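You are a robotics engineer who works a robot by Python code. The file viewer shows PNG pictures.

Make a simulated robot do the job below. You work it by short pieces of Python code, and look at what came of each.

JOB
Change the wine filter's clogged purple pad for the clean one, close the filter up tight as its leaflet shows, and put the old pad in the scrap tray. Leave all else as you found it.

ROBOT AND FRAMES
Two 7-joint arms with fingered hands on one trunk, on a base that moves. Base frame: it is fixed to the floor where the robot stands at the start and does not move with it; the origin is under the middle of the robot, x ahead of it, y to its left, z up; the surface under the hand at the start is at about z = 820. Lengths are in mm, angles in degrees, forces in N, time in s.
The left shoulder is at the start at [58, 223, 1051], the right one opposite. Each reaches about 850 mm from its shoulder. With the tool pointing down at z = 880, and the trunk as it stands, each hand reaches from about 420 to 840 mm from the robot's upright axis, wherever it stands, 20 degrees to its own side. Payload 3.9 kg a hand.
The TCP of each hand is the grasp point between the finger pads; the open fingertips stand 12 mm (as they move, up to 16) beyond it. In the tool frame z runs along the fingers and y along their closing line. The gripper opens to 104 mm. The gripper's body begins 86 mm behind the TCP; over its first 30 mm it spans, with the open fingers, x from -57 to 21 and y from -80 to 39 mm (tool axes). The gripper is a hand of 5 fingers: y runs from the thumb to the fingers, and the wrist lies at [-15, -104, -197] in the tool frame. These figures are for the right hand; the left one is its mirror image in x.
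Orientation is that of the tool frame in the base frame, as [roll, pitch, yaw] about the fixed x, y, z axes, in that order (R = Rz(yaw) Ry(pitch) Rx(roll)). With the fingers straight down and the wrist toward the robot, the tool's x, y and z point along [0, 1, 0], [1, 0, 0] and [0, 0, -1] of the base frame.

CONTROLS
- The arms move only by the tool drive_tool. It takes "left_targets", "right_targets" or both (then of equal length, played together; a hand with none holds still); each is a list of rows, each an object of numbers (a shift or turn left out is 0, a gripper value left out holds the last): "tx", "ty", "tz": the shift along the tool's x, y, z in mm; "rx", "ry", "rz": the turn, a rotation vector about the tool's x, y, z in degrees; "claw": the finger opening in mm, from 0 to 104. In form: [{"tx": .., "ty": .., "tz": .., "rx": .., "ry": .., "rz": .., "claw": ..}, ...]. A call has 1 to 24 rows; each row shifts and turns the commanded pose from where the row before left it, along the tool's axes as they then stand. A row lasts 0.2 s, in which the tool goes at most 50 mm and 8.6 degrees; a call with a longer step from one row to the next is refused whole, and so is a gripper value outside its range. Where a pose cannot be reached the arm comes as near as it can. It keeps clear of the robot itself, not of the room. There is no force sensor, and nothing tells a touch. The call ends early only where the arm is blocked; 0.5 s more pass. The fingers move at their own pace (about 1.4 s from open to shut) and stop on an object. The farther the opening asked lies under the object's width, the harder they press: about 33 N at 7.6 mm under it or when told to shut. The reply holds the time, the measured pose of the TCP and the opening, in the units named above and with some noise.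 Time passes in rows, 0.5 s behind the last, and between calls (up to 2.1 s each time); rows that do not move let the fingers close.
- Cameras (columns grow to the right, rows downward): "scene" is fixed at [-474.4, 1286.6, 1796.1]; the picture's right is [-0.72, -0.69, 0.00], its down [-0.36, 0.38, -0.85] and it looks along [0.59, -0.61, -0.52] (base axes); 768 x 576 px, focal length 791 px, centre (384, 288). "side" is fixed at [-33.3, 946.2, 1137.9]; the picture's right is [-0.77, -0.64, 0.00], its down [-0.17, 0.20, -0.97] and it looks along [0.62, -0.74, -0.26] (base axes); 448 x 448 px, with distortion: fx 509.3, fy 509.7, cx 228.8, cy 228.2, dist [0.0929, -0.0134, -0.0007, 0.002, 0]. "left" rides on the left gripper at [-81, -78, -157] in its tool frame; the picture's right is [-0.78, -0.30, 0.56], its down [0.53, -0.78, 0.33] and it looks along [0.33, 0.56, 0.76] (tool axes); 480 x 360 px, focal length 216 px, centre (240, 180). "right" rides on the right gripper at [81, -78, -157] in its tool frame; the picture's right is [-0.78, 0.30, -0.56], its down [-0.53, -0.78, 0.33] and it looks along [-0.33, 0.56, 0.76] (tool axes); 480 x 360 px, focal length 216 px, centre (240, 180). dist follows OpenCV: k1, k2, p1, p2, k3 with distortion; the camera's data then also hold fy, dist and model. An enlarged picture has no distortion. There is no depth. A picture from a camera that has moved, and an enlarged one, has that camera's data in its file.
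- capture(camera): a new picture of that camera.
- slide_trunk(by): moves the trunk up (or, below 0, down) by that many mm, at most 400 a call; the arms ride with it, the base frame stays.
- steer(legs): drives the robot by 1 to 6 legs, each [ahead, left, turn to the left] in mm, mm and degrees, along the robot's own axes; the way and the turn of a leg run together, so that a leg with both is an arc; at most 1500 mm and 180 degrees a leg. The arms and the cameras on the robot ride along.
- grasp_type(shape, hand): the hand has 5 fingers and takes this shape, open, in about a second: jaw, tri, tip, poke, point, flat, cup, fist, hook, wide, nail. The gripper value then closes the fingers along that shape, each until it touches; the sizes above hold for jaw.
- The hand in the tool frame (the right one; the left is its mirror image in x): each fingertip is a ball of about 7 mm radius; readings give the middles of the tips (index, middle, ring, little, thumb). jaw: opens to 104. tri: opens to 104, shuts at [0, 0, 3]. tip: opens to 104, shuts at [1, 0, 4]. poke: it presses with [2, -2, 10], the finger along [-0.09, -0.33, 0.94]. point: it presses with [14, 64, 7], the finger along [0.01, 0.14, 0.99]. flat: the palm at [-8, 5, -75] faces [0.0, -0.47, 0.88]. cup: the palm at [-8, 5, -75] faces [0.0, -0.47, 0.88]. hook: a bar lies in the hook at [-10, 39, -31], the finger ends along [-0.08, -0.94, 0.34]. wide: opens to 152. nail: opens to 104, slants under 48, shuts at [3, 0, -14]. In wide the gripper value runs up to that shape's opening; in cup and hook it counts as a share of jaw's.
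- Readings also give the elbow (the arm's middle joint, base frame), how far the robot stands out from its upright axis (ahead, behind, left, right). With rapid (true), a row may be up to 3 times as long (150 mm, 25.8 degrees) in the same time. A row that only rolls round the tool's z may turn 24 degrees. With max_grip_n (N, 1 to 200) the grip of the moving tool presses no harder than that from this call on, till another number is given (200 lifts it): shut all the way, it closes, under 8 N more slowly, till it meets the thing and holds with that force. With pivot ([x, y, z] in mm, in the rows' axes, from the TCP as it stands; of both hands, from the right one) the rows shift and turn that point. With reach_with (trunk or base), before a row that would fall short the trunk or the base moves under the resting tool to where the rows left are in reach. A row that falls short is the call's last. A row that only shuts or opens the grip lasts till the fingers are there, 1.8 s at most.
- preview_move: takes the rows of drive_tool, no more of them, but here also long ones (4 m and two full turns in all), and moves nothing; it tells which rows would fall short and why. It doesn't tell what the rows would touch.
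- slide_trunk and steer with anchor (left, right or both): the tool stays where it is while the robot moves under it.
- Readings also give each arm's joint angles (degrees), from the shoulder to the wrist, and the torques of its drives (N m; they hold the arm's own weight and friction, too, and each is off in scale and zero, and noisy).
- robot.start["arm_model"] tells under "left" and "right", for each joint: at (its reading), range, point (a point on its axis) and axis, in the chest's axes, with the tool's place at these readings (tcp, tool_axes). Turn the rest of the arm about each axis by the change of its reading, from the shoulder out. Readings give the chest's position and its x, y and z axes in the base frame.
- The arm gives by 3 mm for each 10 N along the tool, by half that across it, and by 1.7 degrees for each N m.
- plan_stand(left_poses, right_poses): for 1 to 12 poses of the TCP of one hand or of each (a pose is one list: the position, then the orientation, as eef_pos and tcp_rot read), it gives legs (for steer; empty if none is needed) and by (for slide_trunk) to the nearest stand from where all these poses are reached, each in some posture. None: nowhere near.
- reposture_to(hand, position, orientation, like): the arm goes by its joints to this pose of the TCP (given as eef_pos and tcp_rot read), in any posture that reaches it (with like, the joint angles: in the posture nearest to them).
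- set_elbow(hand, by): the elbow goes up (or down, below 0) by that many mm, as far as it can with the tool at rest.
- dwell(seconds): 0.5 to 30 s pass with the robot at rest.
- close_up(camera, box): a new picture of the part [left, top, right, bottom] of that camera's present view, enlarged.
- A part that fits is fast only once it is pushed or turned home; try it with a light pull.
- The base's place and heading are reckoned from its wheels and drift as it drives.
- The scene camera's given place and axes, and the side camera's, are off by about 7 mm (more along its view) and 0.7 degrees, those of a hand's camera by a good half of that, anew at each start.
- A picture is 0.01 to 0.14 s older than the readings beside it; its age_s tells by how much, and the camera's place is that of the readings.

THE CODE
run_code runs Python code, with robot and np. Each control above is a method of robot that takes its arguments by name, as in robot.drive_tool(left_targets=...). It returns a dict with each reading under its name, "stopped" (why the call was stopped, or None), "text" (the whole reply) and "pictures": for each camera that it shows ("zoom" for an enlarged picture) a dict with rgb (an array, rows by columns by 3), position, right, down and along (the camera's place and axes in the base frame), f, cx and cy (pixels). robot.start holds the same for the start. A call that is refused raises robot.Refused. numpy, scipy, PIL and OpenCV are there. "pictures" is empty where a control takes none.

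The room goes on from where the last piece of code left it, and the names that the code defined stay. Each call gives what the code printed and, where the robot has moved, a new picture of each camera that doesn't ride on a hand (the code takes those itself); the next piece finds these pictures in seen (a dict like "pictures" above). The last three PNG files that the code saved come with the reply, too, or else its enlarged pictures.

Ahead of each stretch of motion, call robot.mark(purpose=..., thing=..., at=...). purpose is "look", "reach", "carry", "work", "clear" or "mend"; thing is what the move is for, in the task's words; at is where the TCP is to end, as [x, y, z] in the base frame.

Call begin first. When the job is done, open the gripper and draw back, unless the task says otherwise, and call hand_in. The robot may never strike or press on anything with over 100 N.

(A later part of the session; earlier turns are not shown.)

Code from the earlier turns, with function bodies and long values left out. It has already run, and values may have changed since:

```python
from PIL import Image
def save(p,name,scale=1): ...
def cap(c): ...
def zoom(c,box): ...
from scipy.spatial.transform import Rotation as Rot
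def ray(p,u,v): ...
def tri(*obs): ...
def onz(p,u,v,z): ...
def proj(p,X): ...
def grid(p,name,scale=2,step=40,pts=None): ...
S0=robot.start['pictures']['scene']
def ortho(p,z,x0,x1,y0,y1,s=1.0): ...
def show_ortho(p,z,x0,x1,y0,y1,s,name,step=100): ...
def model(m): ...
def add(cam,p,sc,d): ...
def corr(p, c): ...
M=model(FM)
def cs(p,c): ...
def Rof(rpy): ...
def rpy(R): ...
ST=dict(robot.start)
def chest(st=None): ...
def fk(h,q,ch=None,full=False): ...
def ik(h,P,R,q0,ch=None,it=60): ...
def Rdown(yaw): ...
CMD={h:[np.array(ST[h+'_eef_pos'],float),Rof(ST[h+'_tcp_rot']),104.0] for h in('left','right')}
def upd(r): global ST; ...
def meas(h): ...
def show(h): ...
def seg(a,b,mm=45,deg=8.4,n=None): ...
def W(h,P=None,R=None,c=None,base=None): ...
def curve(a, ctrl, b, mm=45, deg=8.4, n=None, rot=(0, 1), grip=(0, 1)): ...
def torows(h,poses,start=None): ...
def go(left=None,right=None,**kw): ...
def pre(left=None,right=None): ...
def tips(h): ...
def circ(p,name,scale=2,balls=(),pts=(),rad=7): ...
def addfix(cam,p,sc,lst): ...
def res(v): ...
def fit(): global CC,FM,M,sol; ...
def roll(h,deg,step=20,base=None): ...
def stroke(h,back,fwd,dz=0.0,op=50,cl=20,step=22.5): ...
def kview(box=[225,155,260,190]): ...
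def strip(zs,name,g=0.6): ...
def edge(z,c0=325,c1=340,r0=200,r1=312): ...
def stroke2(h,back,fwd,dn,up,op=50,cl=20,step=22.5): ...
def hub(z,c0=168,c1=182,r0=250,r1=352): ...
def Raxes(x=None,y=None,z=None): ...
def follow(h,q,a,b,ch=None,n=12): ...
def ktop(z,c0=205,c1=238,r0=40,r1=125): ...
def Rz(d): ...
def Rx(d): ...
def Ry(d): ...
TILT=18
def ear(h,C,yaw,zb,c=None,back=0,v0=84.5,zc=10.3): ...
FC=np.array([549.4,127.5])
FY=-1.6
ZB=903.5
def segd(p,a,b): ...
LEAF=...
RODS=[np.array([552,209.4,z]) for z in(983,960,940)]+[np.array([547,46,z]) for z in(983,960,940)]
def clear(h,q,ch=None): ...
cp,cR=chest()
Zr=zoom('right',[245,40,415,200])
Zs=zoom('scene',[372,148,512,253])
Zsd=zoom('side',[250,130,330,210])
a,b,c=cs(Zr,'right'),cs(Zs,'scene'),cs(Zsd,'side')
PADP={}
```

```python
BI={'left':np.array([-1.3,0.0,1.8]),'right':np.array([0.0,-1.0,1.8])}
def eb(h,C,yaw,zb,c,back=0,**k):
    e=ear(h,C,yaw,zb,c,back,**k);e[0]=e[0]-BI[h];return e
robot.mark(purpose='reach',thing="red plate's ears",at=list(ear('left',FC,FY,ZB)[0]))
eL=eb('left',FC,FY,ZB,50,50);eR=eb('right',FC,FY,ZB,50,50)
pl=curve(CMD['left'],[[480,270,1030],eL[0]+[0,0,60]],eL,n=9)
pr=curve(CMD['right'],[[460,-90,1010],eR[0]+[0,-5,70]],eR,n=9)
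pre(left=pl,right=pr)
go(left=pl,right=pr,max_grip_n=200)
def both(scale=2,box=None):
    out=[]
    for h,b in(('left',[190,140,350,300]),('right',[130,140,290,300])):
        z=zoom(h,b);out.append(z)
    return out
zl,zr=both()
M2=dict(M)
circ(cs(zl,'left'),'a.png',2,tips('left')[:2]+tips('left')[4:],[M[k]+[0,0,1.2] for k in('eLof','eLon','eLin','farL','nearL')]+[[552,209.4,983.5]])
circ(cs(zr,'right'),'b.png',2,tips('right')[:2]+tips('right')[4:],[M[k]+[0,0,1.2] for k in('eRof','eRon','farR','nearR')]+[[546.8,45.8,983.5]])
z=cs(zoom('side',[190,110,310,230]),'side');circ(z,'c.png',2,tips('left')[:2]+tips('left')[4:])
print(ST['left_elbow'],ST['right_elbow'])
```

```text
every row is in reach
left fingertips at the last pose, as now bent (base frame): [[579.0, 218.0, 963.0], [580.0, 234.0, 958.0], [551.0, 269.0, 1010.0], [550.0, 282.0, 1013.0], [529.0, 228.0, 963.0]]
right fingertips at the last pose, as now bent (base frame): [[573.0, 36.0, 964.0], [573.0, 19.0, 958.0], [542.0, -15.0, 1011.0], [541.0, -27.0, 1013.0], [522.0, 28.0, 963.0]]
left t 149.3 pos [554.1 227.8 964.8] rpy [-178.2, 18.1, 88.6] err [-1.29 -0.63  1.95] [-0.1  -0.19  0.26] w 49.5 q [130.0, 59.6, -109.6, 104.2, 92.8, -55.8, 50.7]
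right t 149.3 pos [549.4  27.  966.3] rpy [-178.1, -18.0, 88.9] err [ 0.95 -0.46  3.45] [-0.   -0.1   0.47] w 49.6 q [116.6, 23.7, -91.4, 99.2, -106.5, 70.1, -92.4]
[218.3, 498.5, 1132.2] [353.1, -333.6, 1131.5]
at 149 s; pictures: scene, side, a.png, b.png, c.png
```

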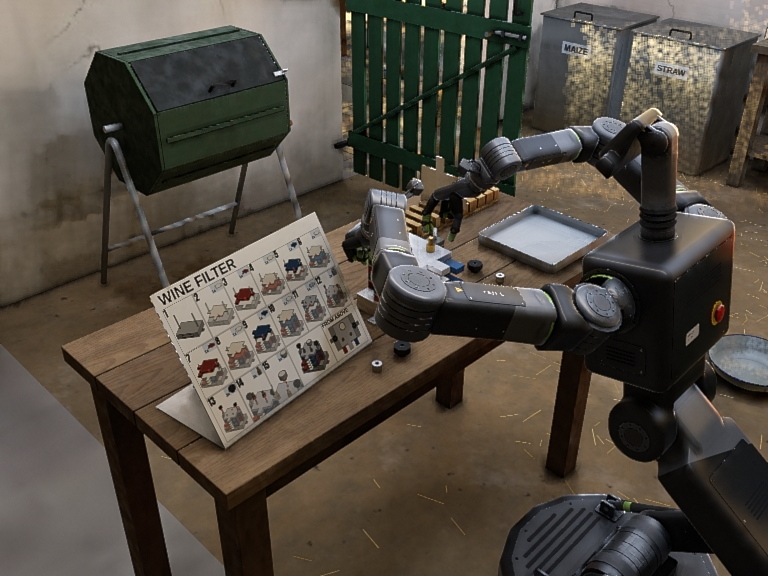

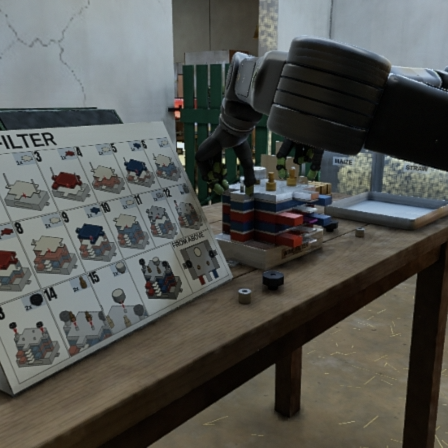

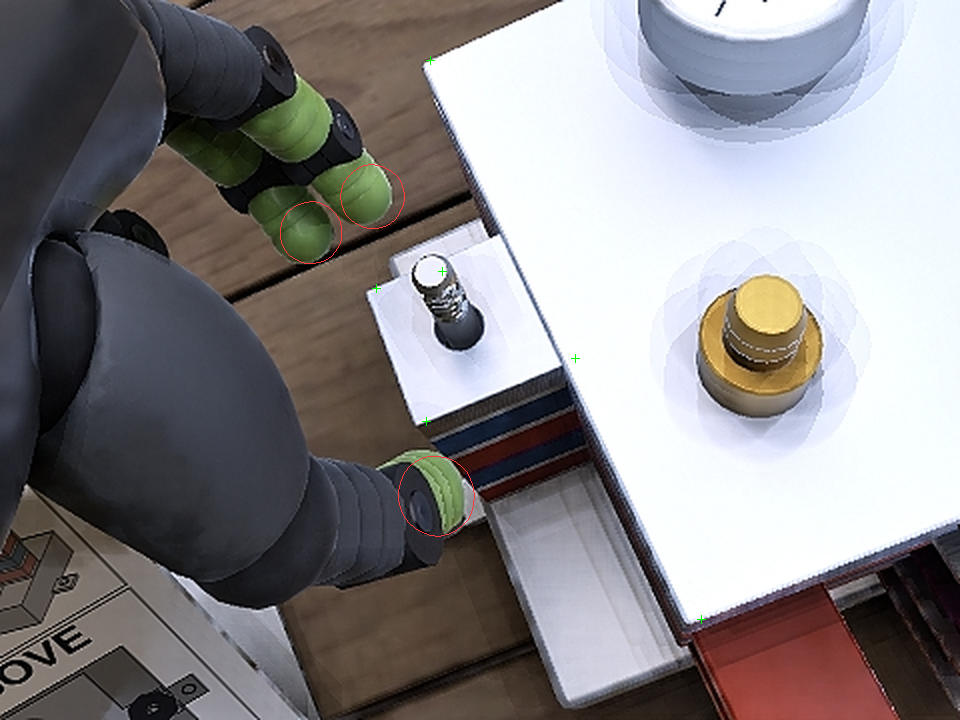

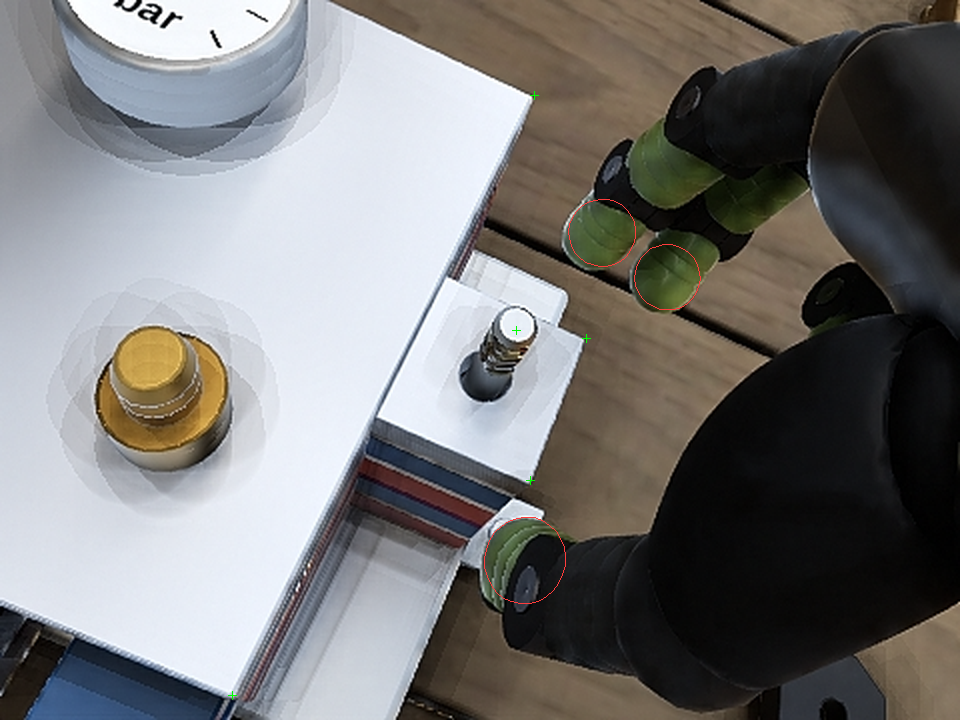

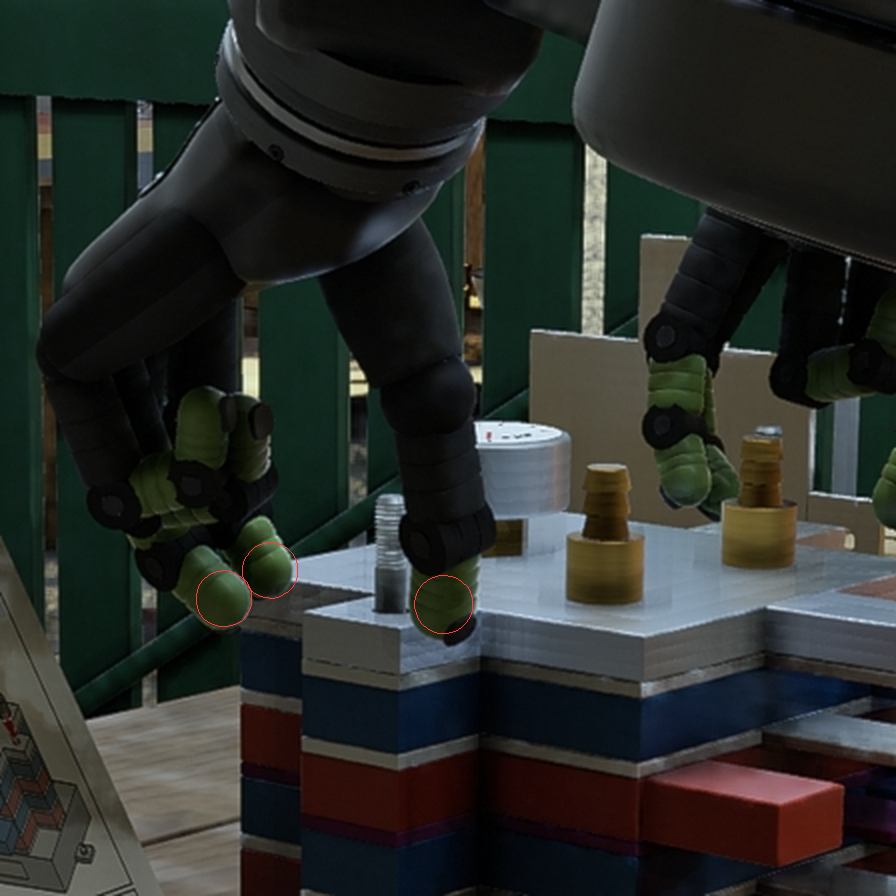

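```python
def online(p,u,v,X0,d=(0,0,1)):
    o,r=ray(p,u,v);d=np.array(d,float);A=np.stack([r,-d],1);s=np.linalg.lstsq(A,np.array(X0,float)-o,rcond=None)[0];return np.array(X0)+s[1]*d
for v in(620,675,690,752,768,832,848): print(v,online(z,399/2,v/2,M['eLon'])[2])
BI={'left':np.array([-1.3,-0.4,1.7]),'right':np.array([0.6,-0.5,2.4])}
eL=eb('left',FC,FY,ZB,48,0);eR=eb('right',FC,FY,ZB,48,0)
go(left=seg(CMD['left'],eL,n=4),right=seg(CMD['right'],eR,n=4))
zl,zr=both()
def T3(h): t=tips(h);return [t[0],t[1],t[4]]
circ(cs(zl,'left'),'a.png',2,T3('left'));circ(cs(zr,'right'),'b.png',2,T3('right'))
z=cs(zoom('side',[205,155,285,235]),'side');circ(z,'c.png',2,T3('left'))
print(T3('left'),T3('right'))
TQ0={h:np.array(ST[h+'_joint torques']) for h in('left','right')};print(TQ0)
```

```text
620 956.958158141325
675 943.2867089201304
690 939.5399640488964
752 923.9700538020919
768 919.9300778014962
832 903.6792877181472
848 899.5937152531075
left t 150.7 pos [552.7 213.6 916.4] rpy [-178.1, 18.1, 88.7] err [-0.51  0.16  0.97] [-0.1  -0.09  0.33] w 48.4 q [125.5, 58.9, -112.0, 107.7, 85.5, -50.4, 56.8]
right t 150.7 pos [546.9  41.2 917.7] rpy [-178.1, -18.0, 88.9] err [ 0.37 -1.25  2.97] [-0.   -0.1   0.47] w 48.3 q [111.6, 21.8, -93.6, 100.7, -113.4, 68.2, -87.6]
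[array([583.21, 202.09, 915.18]), array([582.98, 219.  , 909.25]), array([520.01, 213.65, 914.61])] [array([577.74,  49.8 , 915.94]), array([578.  ,  33.44, 909.97]), array([514.23,  42.32, 915.85])]
{'left': array([13.21, -2.25,  8.35, -0.36, -0.27,  0.56,  0.14]), 'right': array([15.01,  0.86,  9.51,  1.22, -0.53, -0.47,  0.14])}
at 151 s; pictures: scene, side, a.png, b.png, c.png
```

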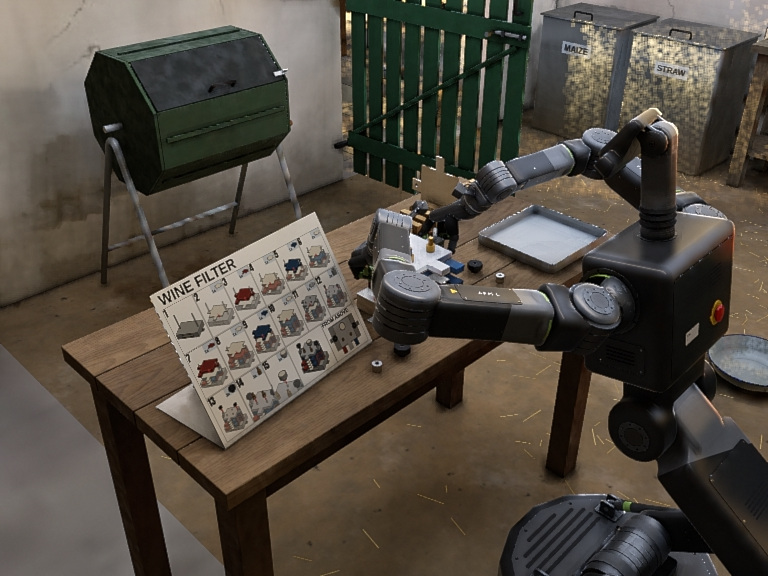

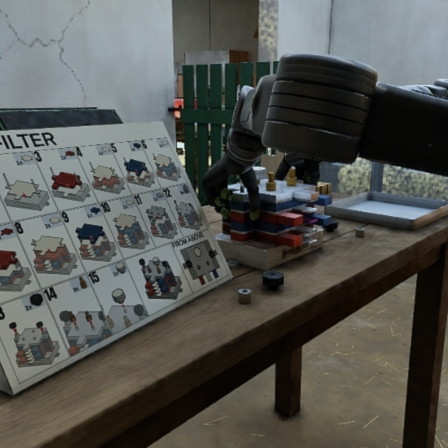

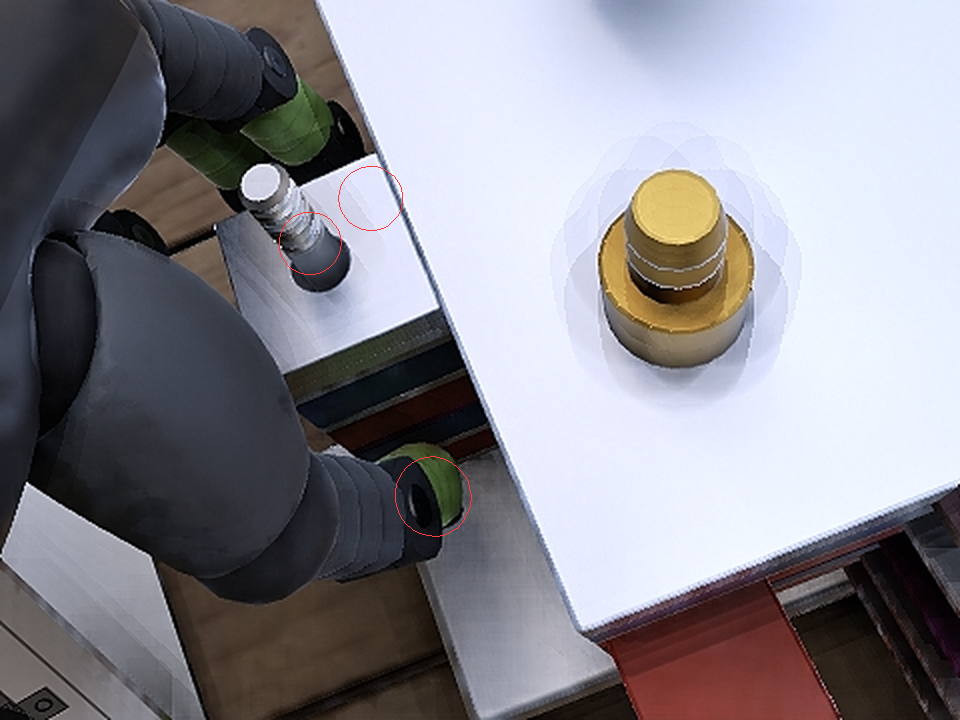

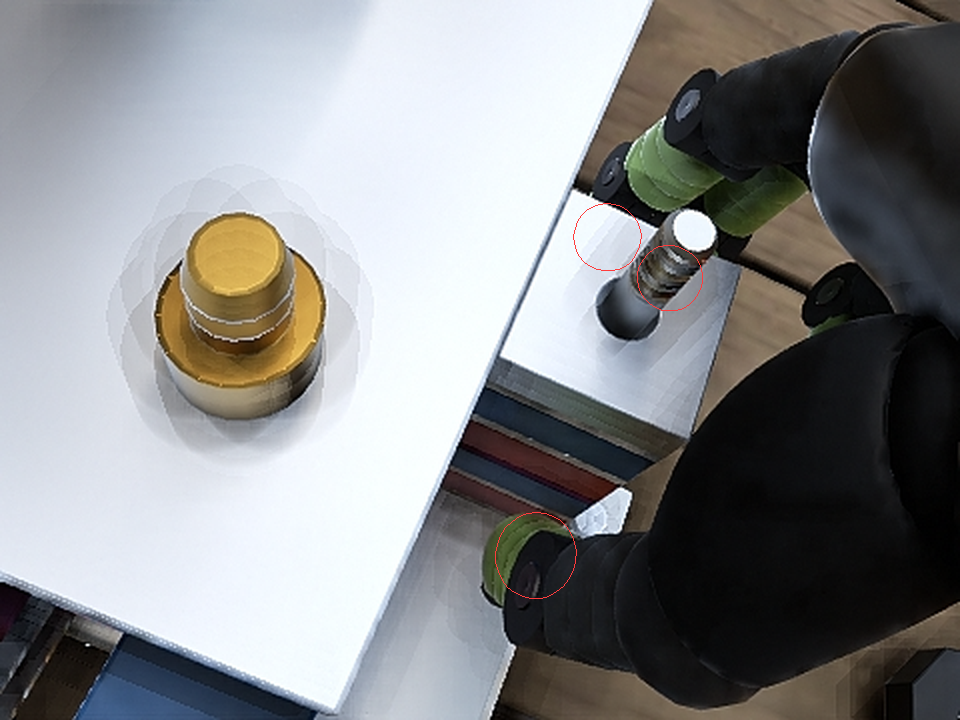

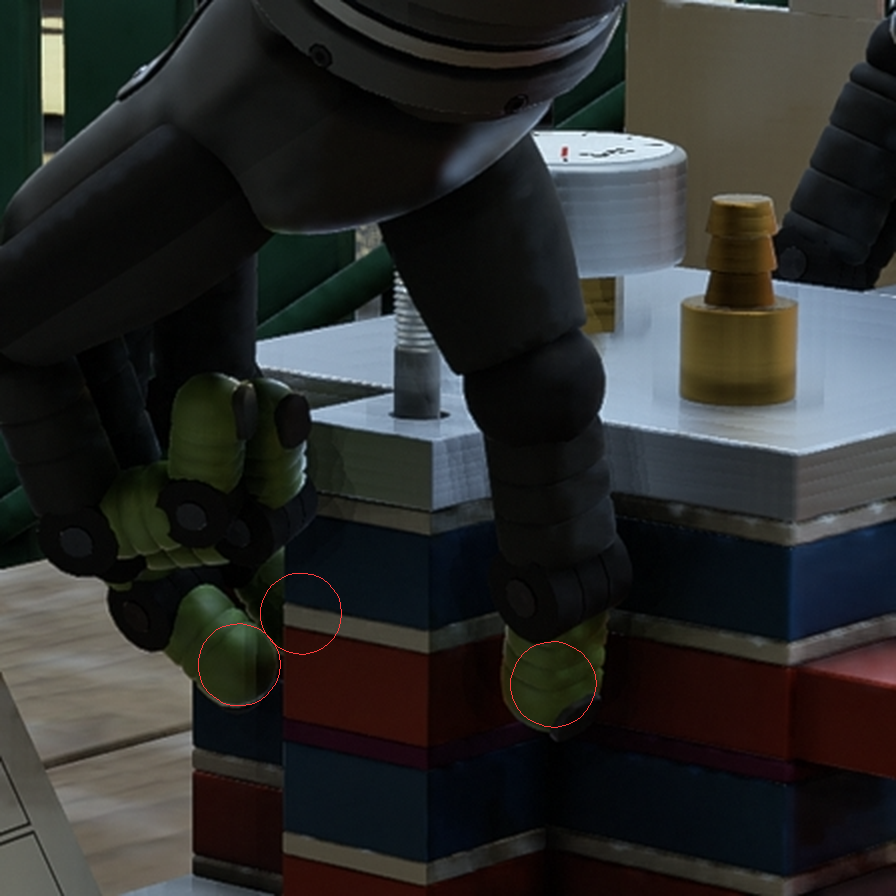

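```python
ZB=903.7
aL=W('left',CMD['left'][0]+[0,-0.3,1.5]);aR=W('right',CMD['right'][0]+[0,0.4,0.7])
go(left=[aL,W('left',c=15,base=aL)],right=[aR,W('right',c=15,base=aR)])
print(T3('left'),T3('right'),ST['left_fingertips'],ST['right_fingertips'])
print({h:np.array(ST[h+'_joint torques'])-TQ0[h] for h in TQ0})
G0={h:[CMD[h][0].copy(),CMD[h][1].copy(),CMD[h][2]] for h in CMD};G0m={h:meas(h) for h in CMD}
SB=[205,155,285,235]
z=cs(zoom('side',SB),'side');circ(z,'a.png',2)
GZ0=both()
def mv2(d,mm=10,n=None,dr=None):
    d=np.array(d,float);dr=d if dr is None else np.array(dr,float)
    n=n or max(1,int(np.ceil(max(np.linalg.norm(d),np.linalg.norm(dr))/mm)))
    return go(left=seg(CMD['left'],W('left',CMD['left'][0]+d),n=n),right=seg(CMD['right'],W('right',CMD['right'][0]+dr),n=n))
robot.mark(purpose='carry',thing='upper stack of plates and pads',at=[552,213,928])
mv2([0,0,11],mm=3)
print({h:np.array(ST[h+'_joint torques'])-TQ0[h] for h in TQ0},ST['left_fingertips'],ST['right_fingertips'])
z=cs(zoom('side',SB),'side');circ(z,'b.png',2)
save(zoom('side',[255,155,335,235]),'c.png',2)
```

```text
left t 152.5 pos [553.7 214.4 918. ] rpy [-178.3, 17.8, 88.6] err [0.49 1.26 1.07] [ 0.19 -0.29  0.29] w 16.9 q [125.6, 59.0, -111.9, 107.7, 85.3, -50.7, 56.8]
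right t 152.5 pos [549.2  38.9 918.5] rpy [-178.4, -17.9, 88.5] err [ 2.67 -3.95  3.07] [-0.11 -0.38 -0.02] w 18.2 q [111.8, 21.9, -93.6, 100.8, -113.6, 68.6, -87.3]
[array([572.48, 203.96, 915.04]), array([569.82, 219.87, 911.73]), array([532.28, 213.57, 915.42])] [array([567.71,  48.17, 915.96]), array([565.86,  30.85, 910.82]), array([528.77,  36.95, 915.46])] [[-8.6, 19.2, 5.3], [7.5, 16.1, 3.7], [25.0, -6.9, -62.3], [38.1, -6.1, -67.1], [-0.5, -21.3, 3.5]] [[8.5, 18.4, 4.9], [-9.6, 17.0, 4.5], [-23.9, -7.3, -62.6], [-37.9, -5.6, -67.7], [-3.3, -20.3, 2.7]]
{'left': array([-0.45, -1.09,  0.86,  0.59,  0.57,  0.5 ,  0.05]), 'right': array([-0.45, -6.37,  1.94,  1.45,  0.91, -1.55, -0.01])}
left t 153.8 pos [552.5 212.9 925.8] rpy [-177.9, 17.9, 88.5] err [-0.71 -0.24 -2.13] [0.1  0.09 0.07] w 16.2 q [126.5, 59.1, -111.0, 107.8, 86.8, -52.1, 56.0]
right t 153.8 pos [548.7  41.  924.1] rpy [-177.9, -17.4, 88.4] err [ 2.17 -1.85 -2.33] [-0.6   0.11  0.03] w 16.8 q [112.5, 21.8, -93.2, 100.8, -112.4, 69.5, -87.7]
{'left': array([ 2.62, -0.89,  2.44,  0.16,  0.49,  0.46,  0.06]), 'right': array([ 2.77, -3.73,  5.17,  1.25,  0.41, -1.63,  0.07])} [[-8.7, 18.7, 6.0], [8.3, 17.7, 6.8], [25.6, -4.7, -62.5], [38.8, -7.0, -67.5], [-0.1, -23.2, 4.0]] [[9.6, 20.5, 5.5], [-8.9, 17.7, 5.0], [-23.7, -4.6, -65.5], [-37.9, -6.0, -71.1], [-2.2, -20.6, 3.3]]
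at 154 s; pictures: scene, side, a.png, b.png, c.png
```

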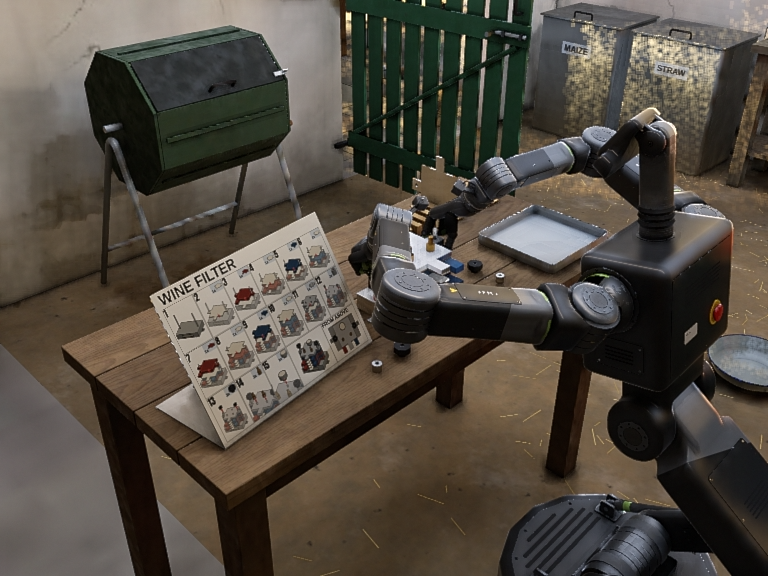

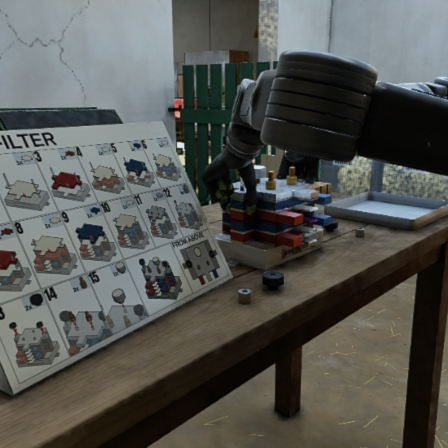

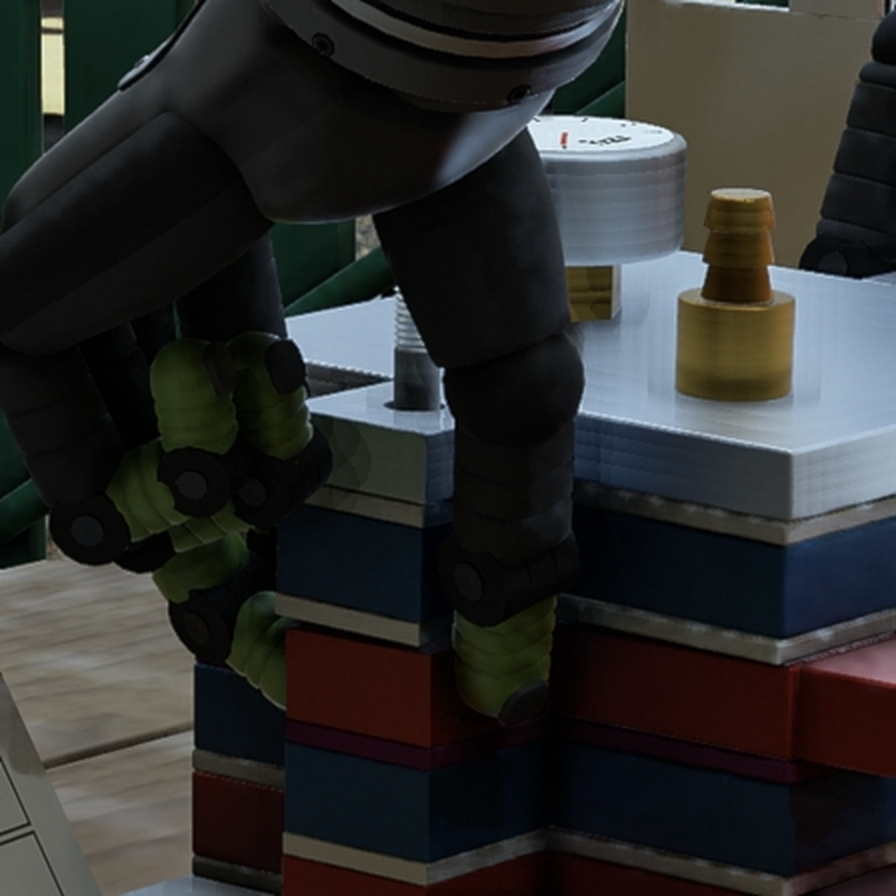

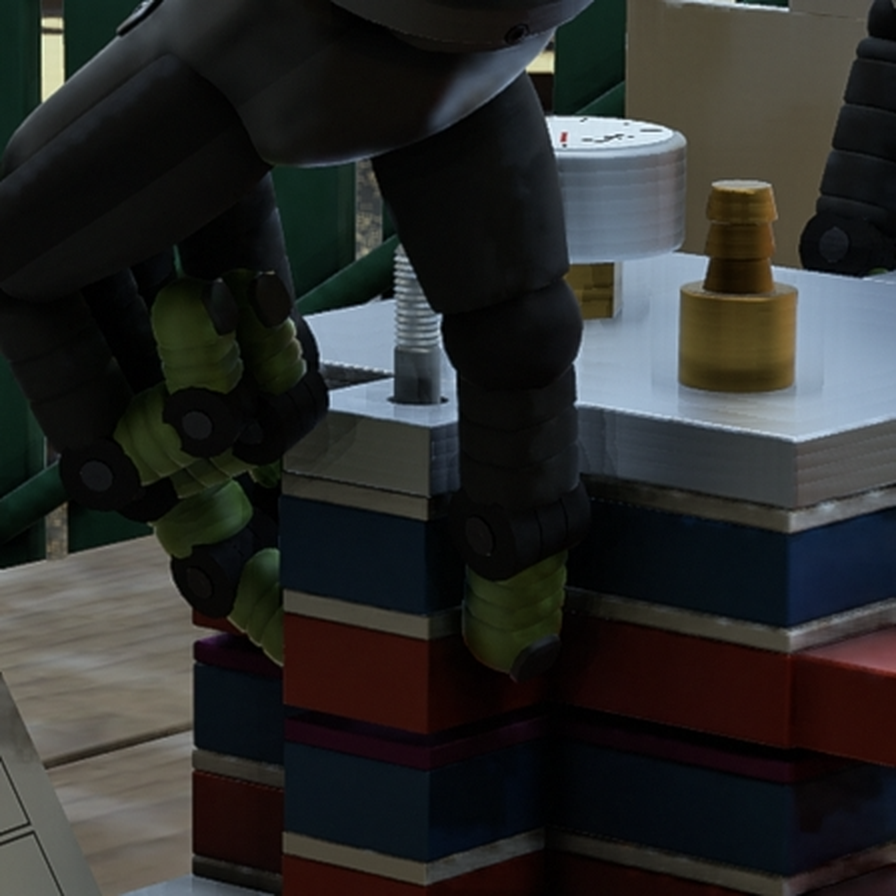

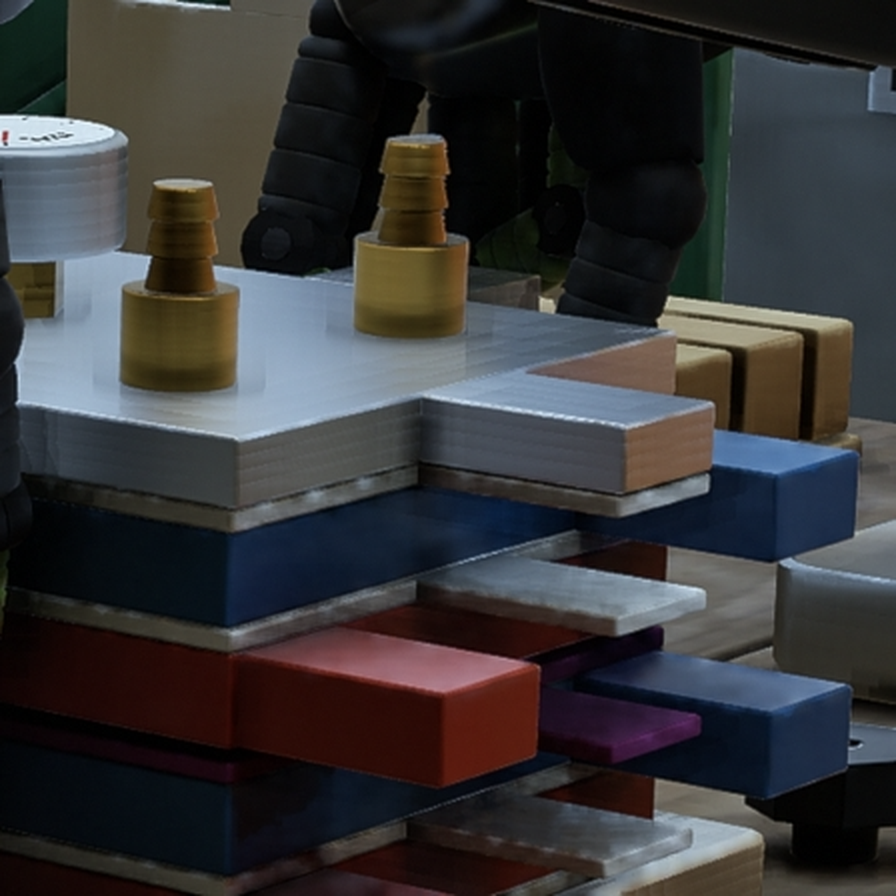

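```python
def wrench(h,dt,q=None):
    p,r,pts,ax=fk(h,q if q is not None else ST[h+'_joint angles'],full=True)
    J=np.vstack([np.cross(ax,p-pts).T/1000,ax.T])
    A=np.vstack([J.T/np.array([.4,.4,.3,.3,.15,.15,.05])[:,None],np.diag([0,0,0,1/.4,1/.4,1/.4])])
    b=np.r_[np.array(dt)/np.array([.4,.4,.3,.3,.15,.15,.05]),np.zeros(6)]
    return np.linalg.lstsq(A,b,rcond=None)[0]
print('force by hand on thing, at closing',wrench('left',[-0.45,-1.09,0.86,0.59,0.57,0.5,0.05]),wrench('right',[-0.45,-6.37,1.94,1.45,0.91,-1.55,-0.01]))
print('now',[wrench(h,np.array(ST[h+'_joint torques'])-TQ0[h]) for h in TQ0])
zl,zr=both()
Image.fromarray(np.vstack([np.hstack([GZ0[0]['rgb'],GZ0[1]['rgb']]),np.hstack([zl['rgb'],zr['rgb']])]).astype(np.uint8)).resize((1440,1080),Image.LANCZOS).save('a.png')
z=zoom('scene',[400,190,480,260]);circ(cs(z,'scene'),'b.png',1.3,T3('right'))
```

```text
force by hand on thing, at closing [ 0.66 -2.61  0.32 -0.15  0.23 -0.23] [-0.2  12.49  0.52 -0.97  0.57 -0.06]
now [array([-1.31, -1.28,  6.41,  0.15,  0.38, -0.13]), array([-2.9 ,  6.8 ,  8.83, -0.41,  0.44,  0.14])]
at 154 s; pictures: a.png, b.png
```

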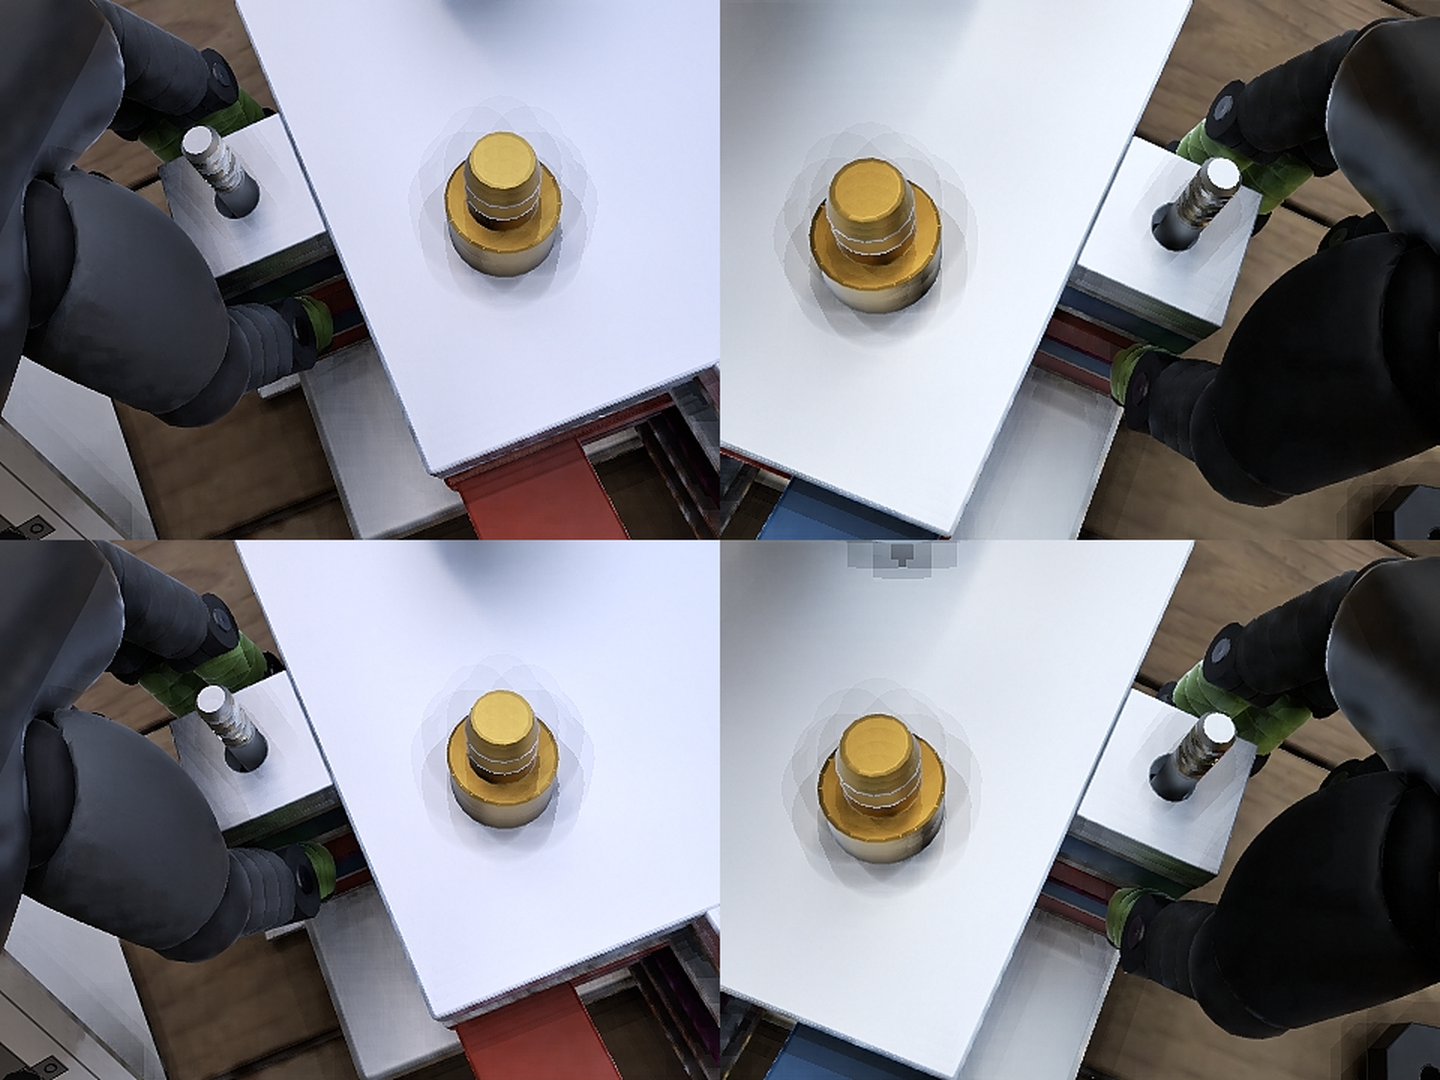

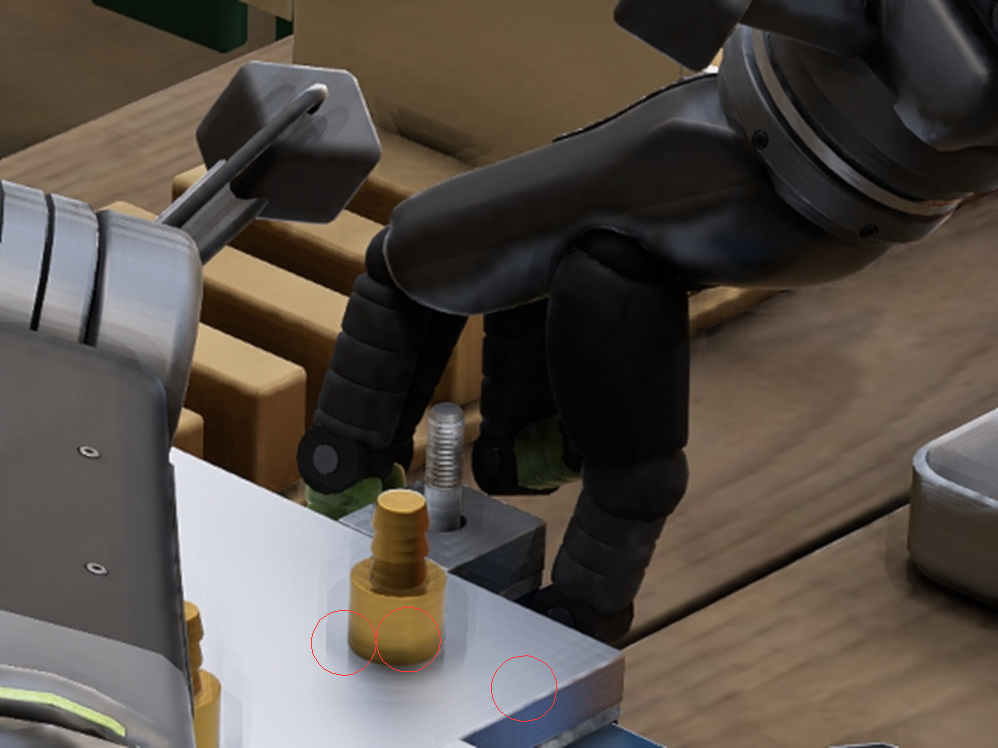

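```python
robot.mark(purpose='mend',thing="grip on the red plate's ears",at=[552,211,914])
TILT=15;PITCH=5.5
def ear(h,C,yaw,zb,c=None,back=0,v0=83.0,zc=7.3):
    s=1 if h=='left' else -1
    R=Rz(yaw)@Rx(-s*TILT)@Rdown(90)@Rx(-0+PITCH)
    P=np.r_[C[0],C[1],zb]+Rz(yaw)@np.array([0,s*v0,zc])-R[:,2]*(3.7+back)
    return [P,R,c]
for h in('left','right'):
    e=ear(h,FC,FY,ZB);print(h,e[0],'thumb',e[0]+e[1]@[0,-21,3],'idx',e[0]+e[1]@[(-8.5 if h=='left' else 8.5),20,4.4],'mid',e[0]+e[1]@[(8.5 if h=='left' else -8.5),20,4.4])
BI={'left':np.array([-0.6,0.1,1.2]),'right':np.array([0.4,-1.1,2.8])}
PP={}
for h in('left','right'):
    p=seg(CMD[h],W(h,CMD[h][0]+[0,0,-7]),n=2);p+=[W(h,c=46,base=p[-1])]*2
    p+=seg(p[-1],eb(h,FC,FY,ZB,46),n=2);PP[h]=p
go(**PP)
print(T3('left'),T3('right'))
TQ0={h:np.array(ST[h+'_joint torques']) for h in('left','right')};print(TQ0)
def quad(zs,name):
    rows=[np.hstack([z['rgb'] if isinstance(z,dict) else np.asarray(z) for z in r]) for r in zs]
    im=Image.fromarray(np.vstack(rows).astype(np.uint8));im.resize((int(im.width*1.5),int(im.height*1.5)),Image.LANCZOS).save(name)
zl,zr=both();quad([[zl,zr]],'a.png')
z=cs(zoom('side',SB),'side');circ(z,'b.png',2,T3('left'))
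z=zoom('scene',[400,190,480,260]);circ(cs(z,'scene'),'c.png',1.3,T3('right'))
```

```text
left [552.1  211.41 914.56] thumb [530.91 211.75 913.62] idx [571.3  201.03 910.68] mid [571.76 217.44 906.28]
right [547.41  43.57 914.56] thumb [526.23  44.41 913.62] idx [567.16  52.86 910.68] mid [566.71  36.45 906.28]
left t 156.5 pos [551.5 212.2 914.9] rpy [-174.7, 15.2, 88.4] err [-1.2   0.89  1.54] [-0.21 -0.19  0.05] w 46.3 q [127.9, 56.0, -113.7, 105.4, 89.7, -53.7, 53.8]
right t 156.5 pos [547.4  43.8 914.7] rpy [-174.5, -14.9, 89.0] err [ 0.39 -0.87  2.94] [-0.1  0.   0.6] w 46.2 q [112.4, 19.6, -93.1, 96.6, -107.9, 70.7, -92.9]
[array([580.48, 202.23, 909.79]), array([581.56, 217.66, 906.05]), array([520.3 , 213.05, 914.06])] [array([577.7 ,  53.62, 910.81]), array([577.6 ,  36.2 , 905.12]), array([516.42,  43.05, 914.11])]
{'left': array([13.76, -2.5 ,  8.64, -0.37, -0.26,  0.59,  0.2 ]), 'right': array([15.92,  0.83,  9.81,  1.35, -0.44, -0.35,  0.13])}
at 157 s; pictures: scene, side, a.png, b.png, c.png
```

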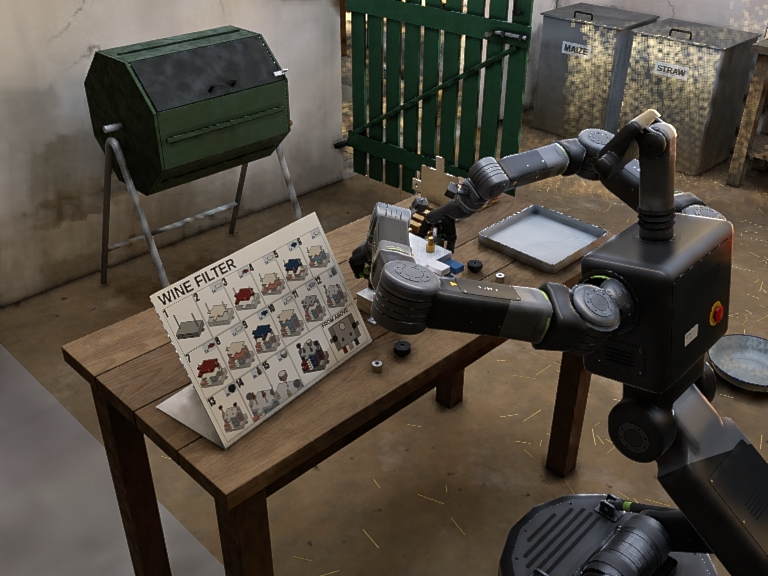

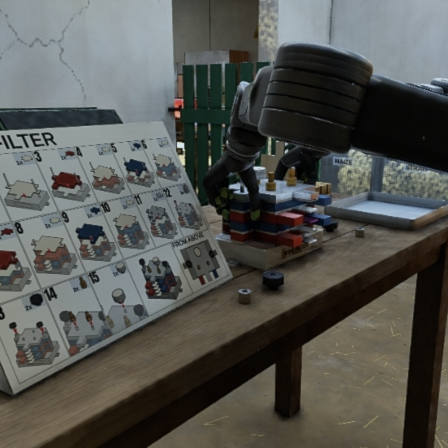

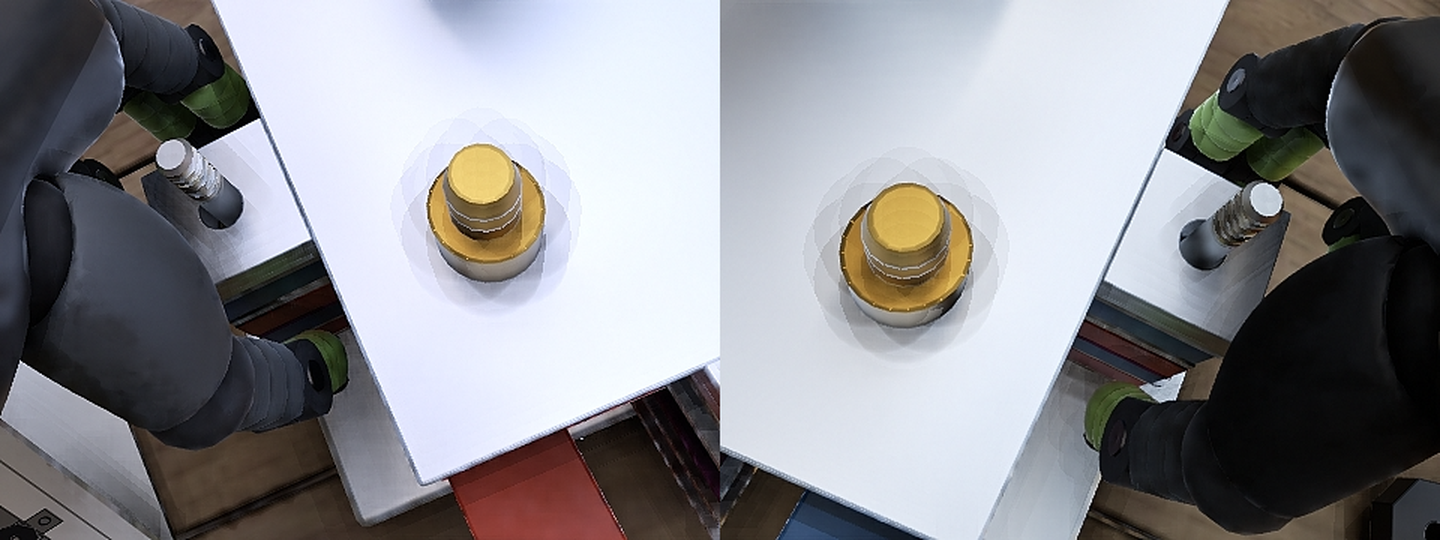

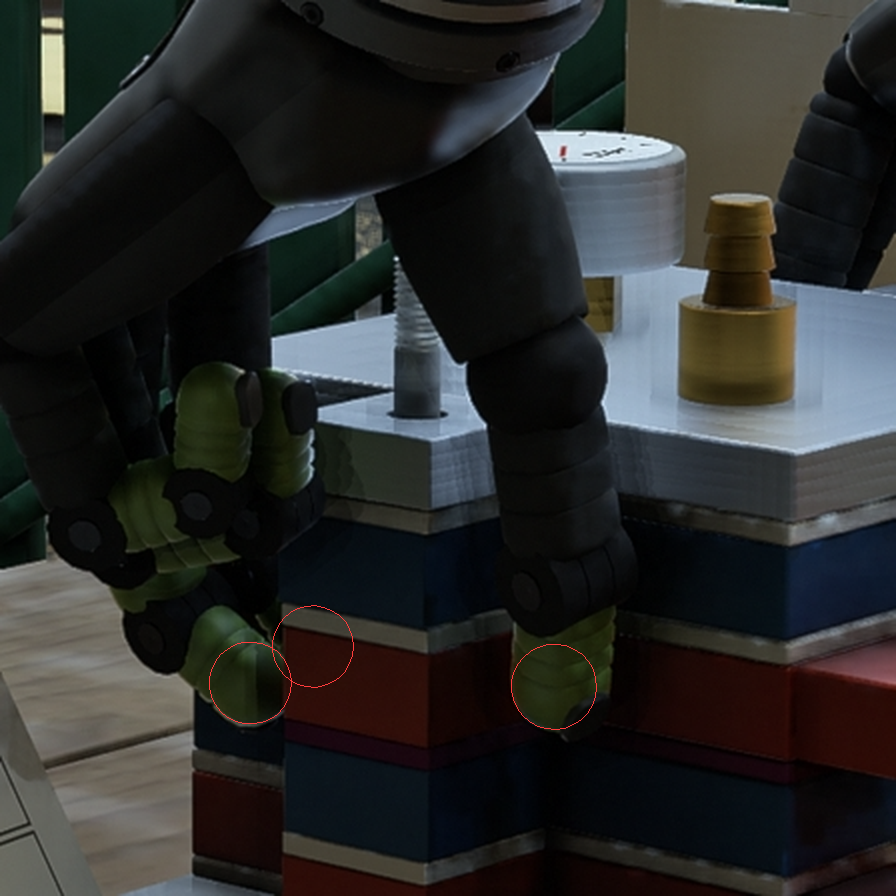

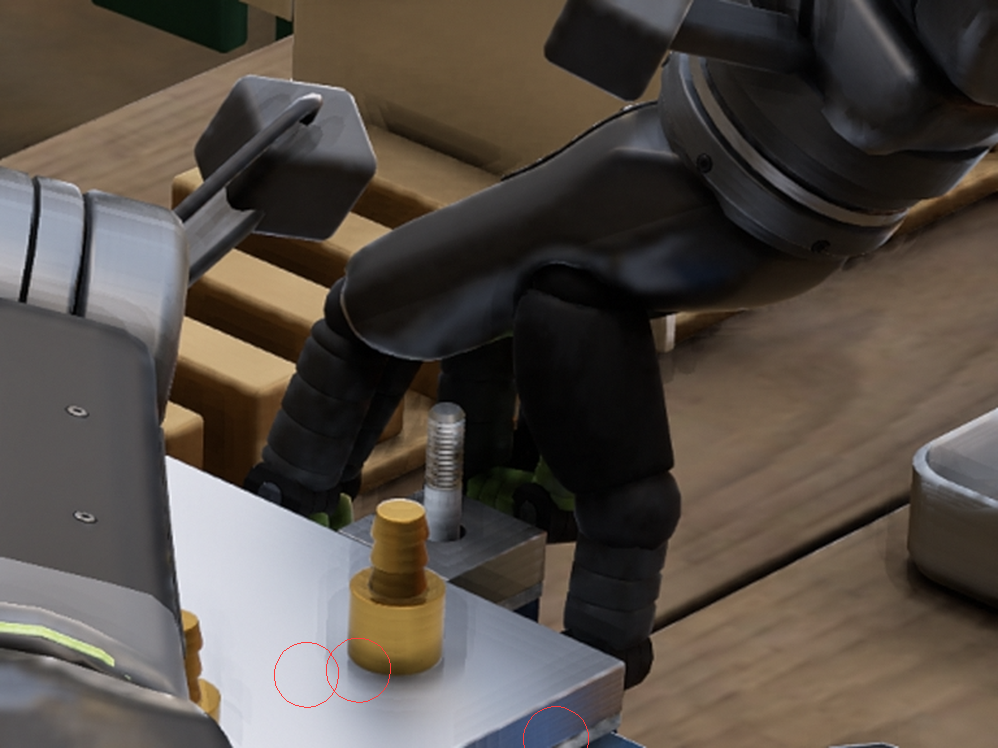

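```python
PITCH=-5.5
for h in('left','right'):
    e=ear(h,FC,FY,ZB);print(h,e[0],'thumb',e[0]+e[1]@[0,-21,3],'idx',e[0]+e[1]@[(-8.5 if h=='left' else 8.5),20,4.4],'mid',e[0]+e[1]@[(8.5 if h=='left' else -8.5),20,4.4])
BI={'left':np.array([-1.0,0.6,1.3]),'right':np.array([0.4,-0.9,2.8])}
go(left=seg(CMD['left'],eb('left',FC,FY,ZB,46,zc=7.8),n=3),right=seg(CMD['right'],eb('right',FC,FY,ZB,46,zc=7.8),n=3))
print(T3('left'),T3('right'))
TQ0={h:np.array(ST[h+'_joint torques']) for h in('left','right')};print(TQ0)
zl,zr=both();quad([[zl,zr]],'a.png')
z=cs(zoom('side',SB),'side');circ(z,'b.png',2,T3('left'))
z=zoom('scene',[400,190,480,260]);circ(cs(z,'scene'),'c.png',1.3,T3('right'))
```

```text
left [551.39 211.43 914.56] thumb [530.75 210.71 909.73] idx [571.46 202.02 914.38] mid [571.92 218.43 909.98]
right [546.7   43.59 914.56] thumb [526.13  45.46 909.73] idx [567.27  51.87 914.38] mid [566.81  35.45 909.98]
left t 157.5 pos [551.4 211.7 913.8] rpy [174.4, 15.1, 88.6] err [-0.99  0.87  0.04] [-0.1  -0.09  0.23] w 46.7 q [127.6, 60.0, -114.5, 114.7, 70.4, -49.3, 69.1]
right t 157.5 pos [546.5  44.6 916. ] rpy [174.4, -15.3, 88.8] err [0.2  0.11 3.74] [ 0.3  -0.1   0.37] w 46.2 q [113.3, 19.9, -96.1, 104.8, -122.2, 72.0, -80.0]
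[array([581.31, 203.29, 914.14]), array([582.24, 218.77, 910.54]), array([520.88, 210.89, 907.27])] [array([577.47,  52.77, 917.9 ]), array([577.51,  35.36, 912.13]), array([516.17,  45.52, 909.66])]
{'left': array([12.02, -2.9 ,  8.42, -0.59, -0.51,  0.51,  0.19]), 'right': array([14.52,  1.  ,  9.47,  0.93, -0.63, -0.09,  0.12])}
at 158 s; pictures: scene, side, a.png, b.png, c.png
```

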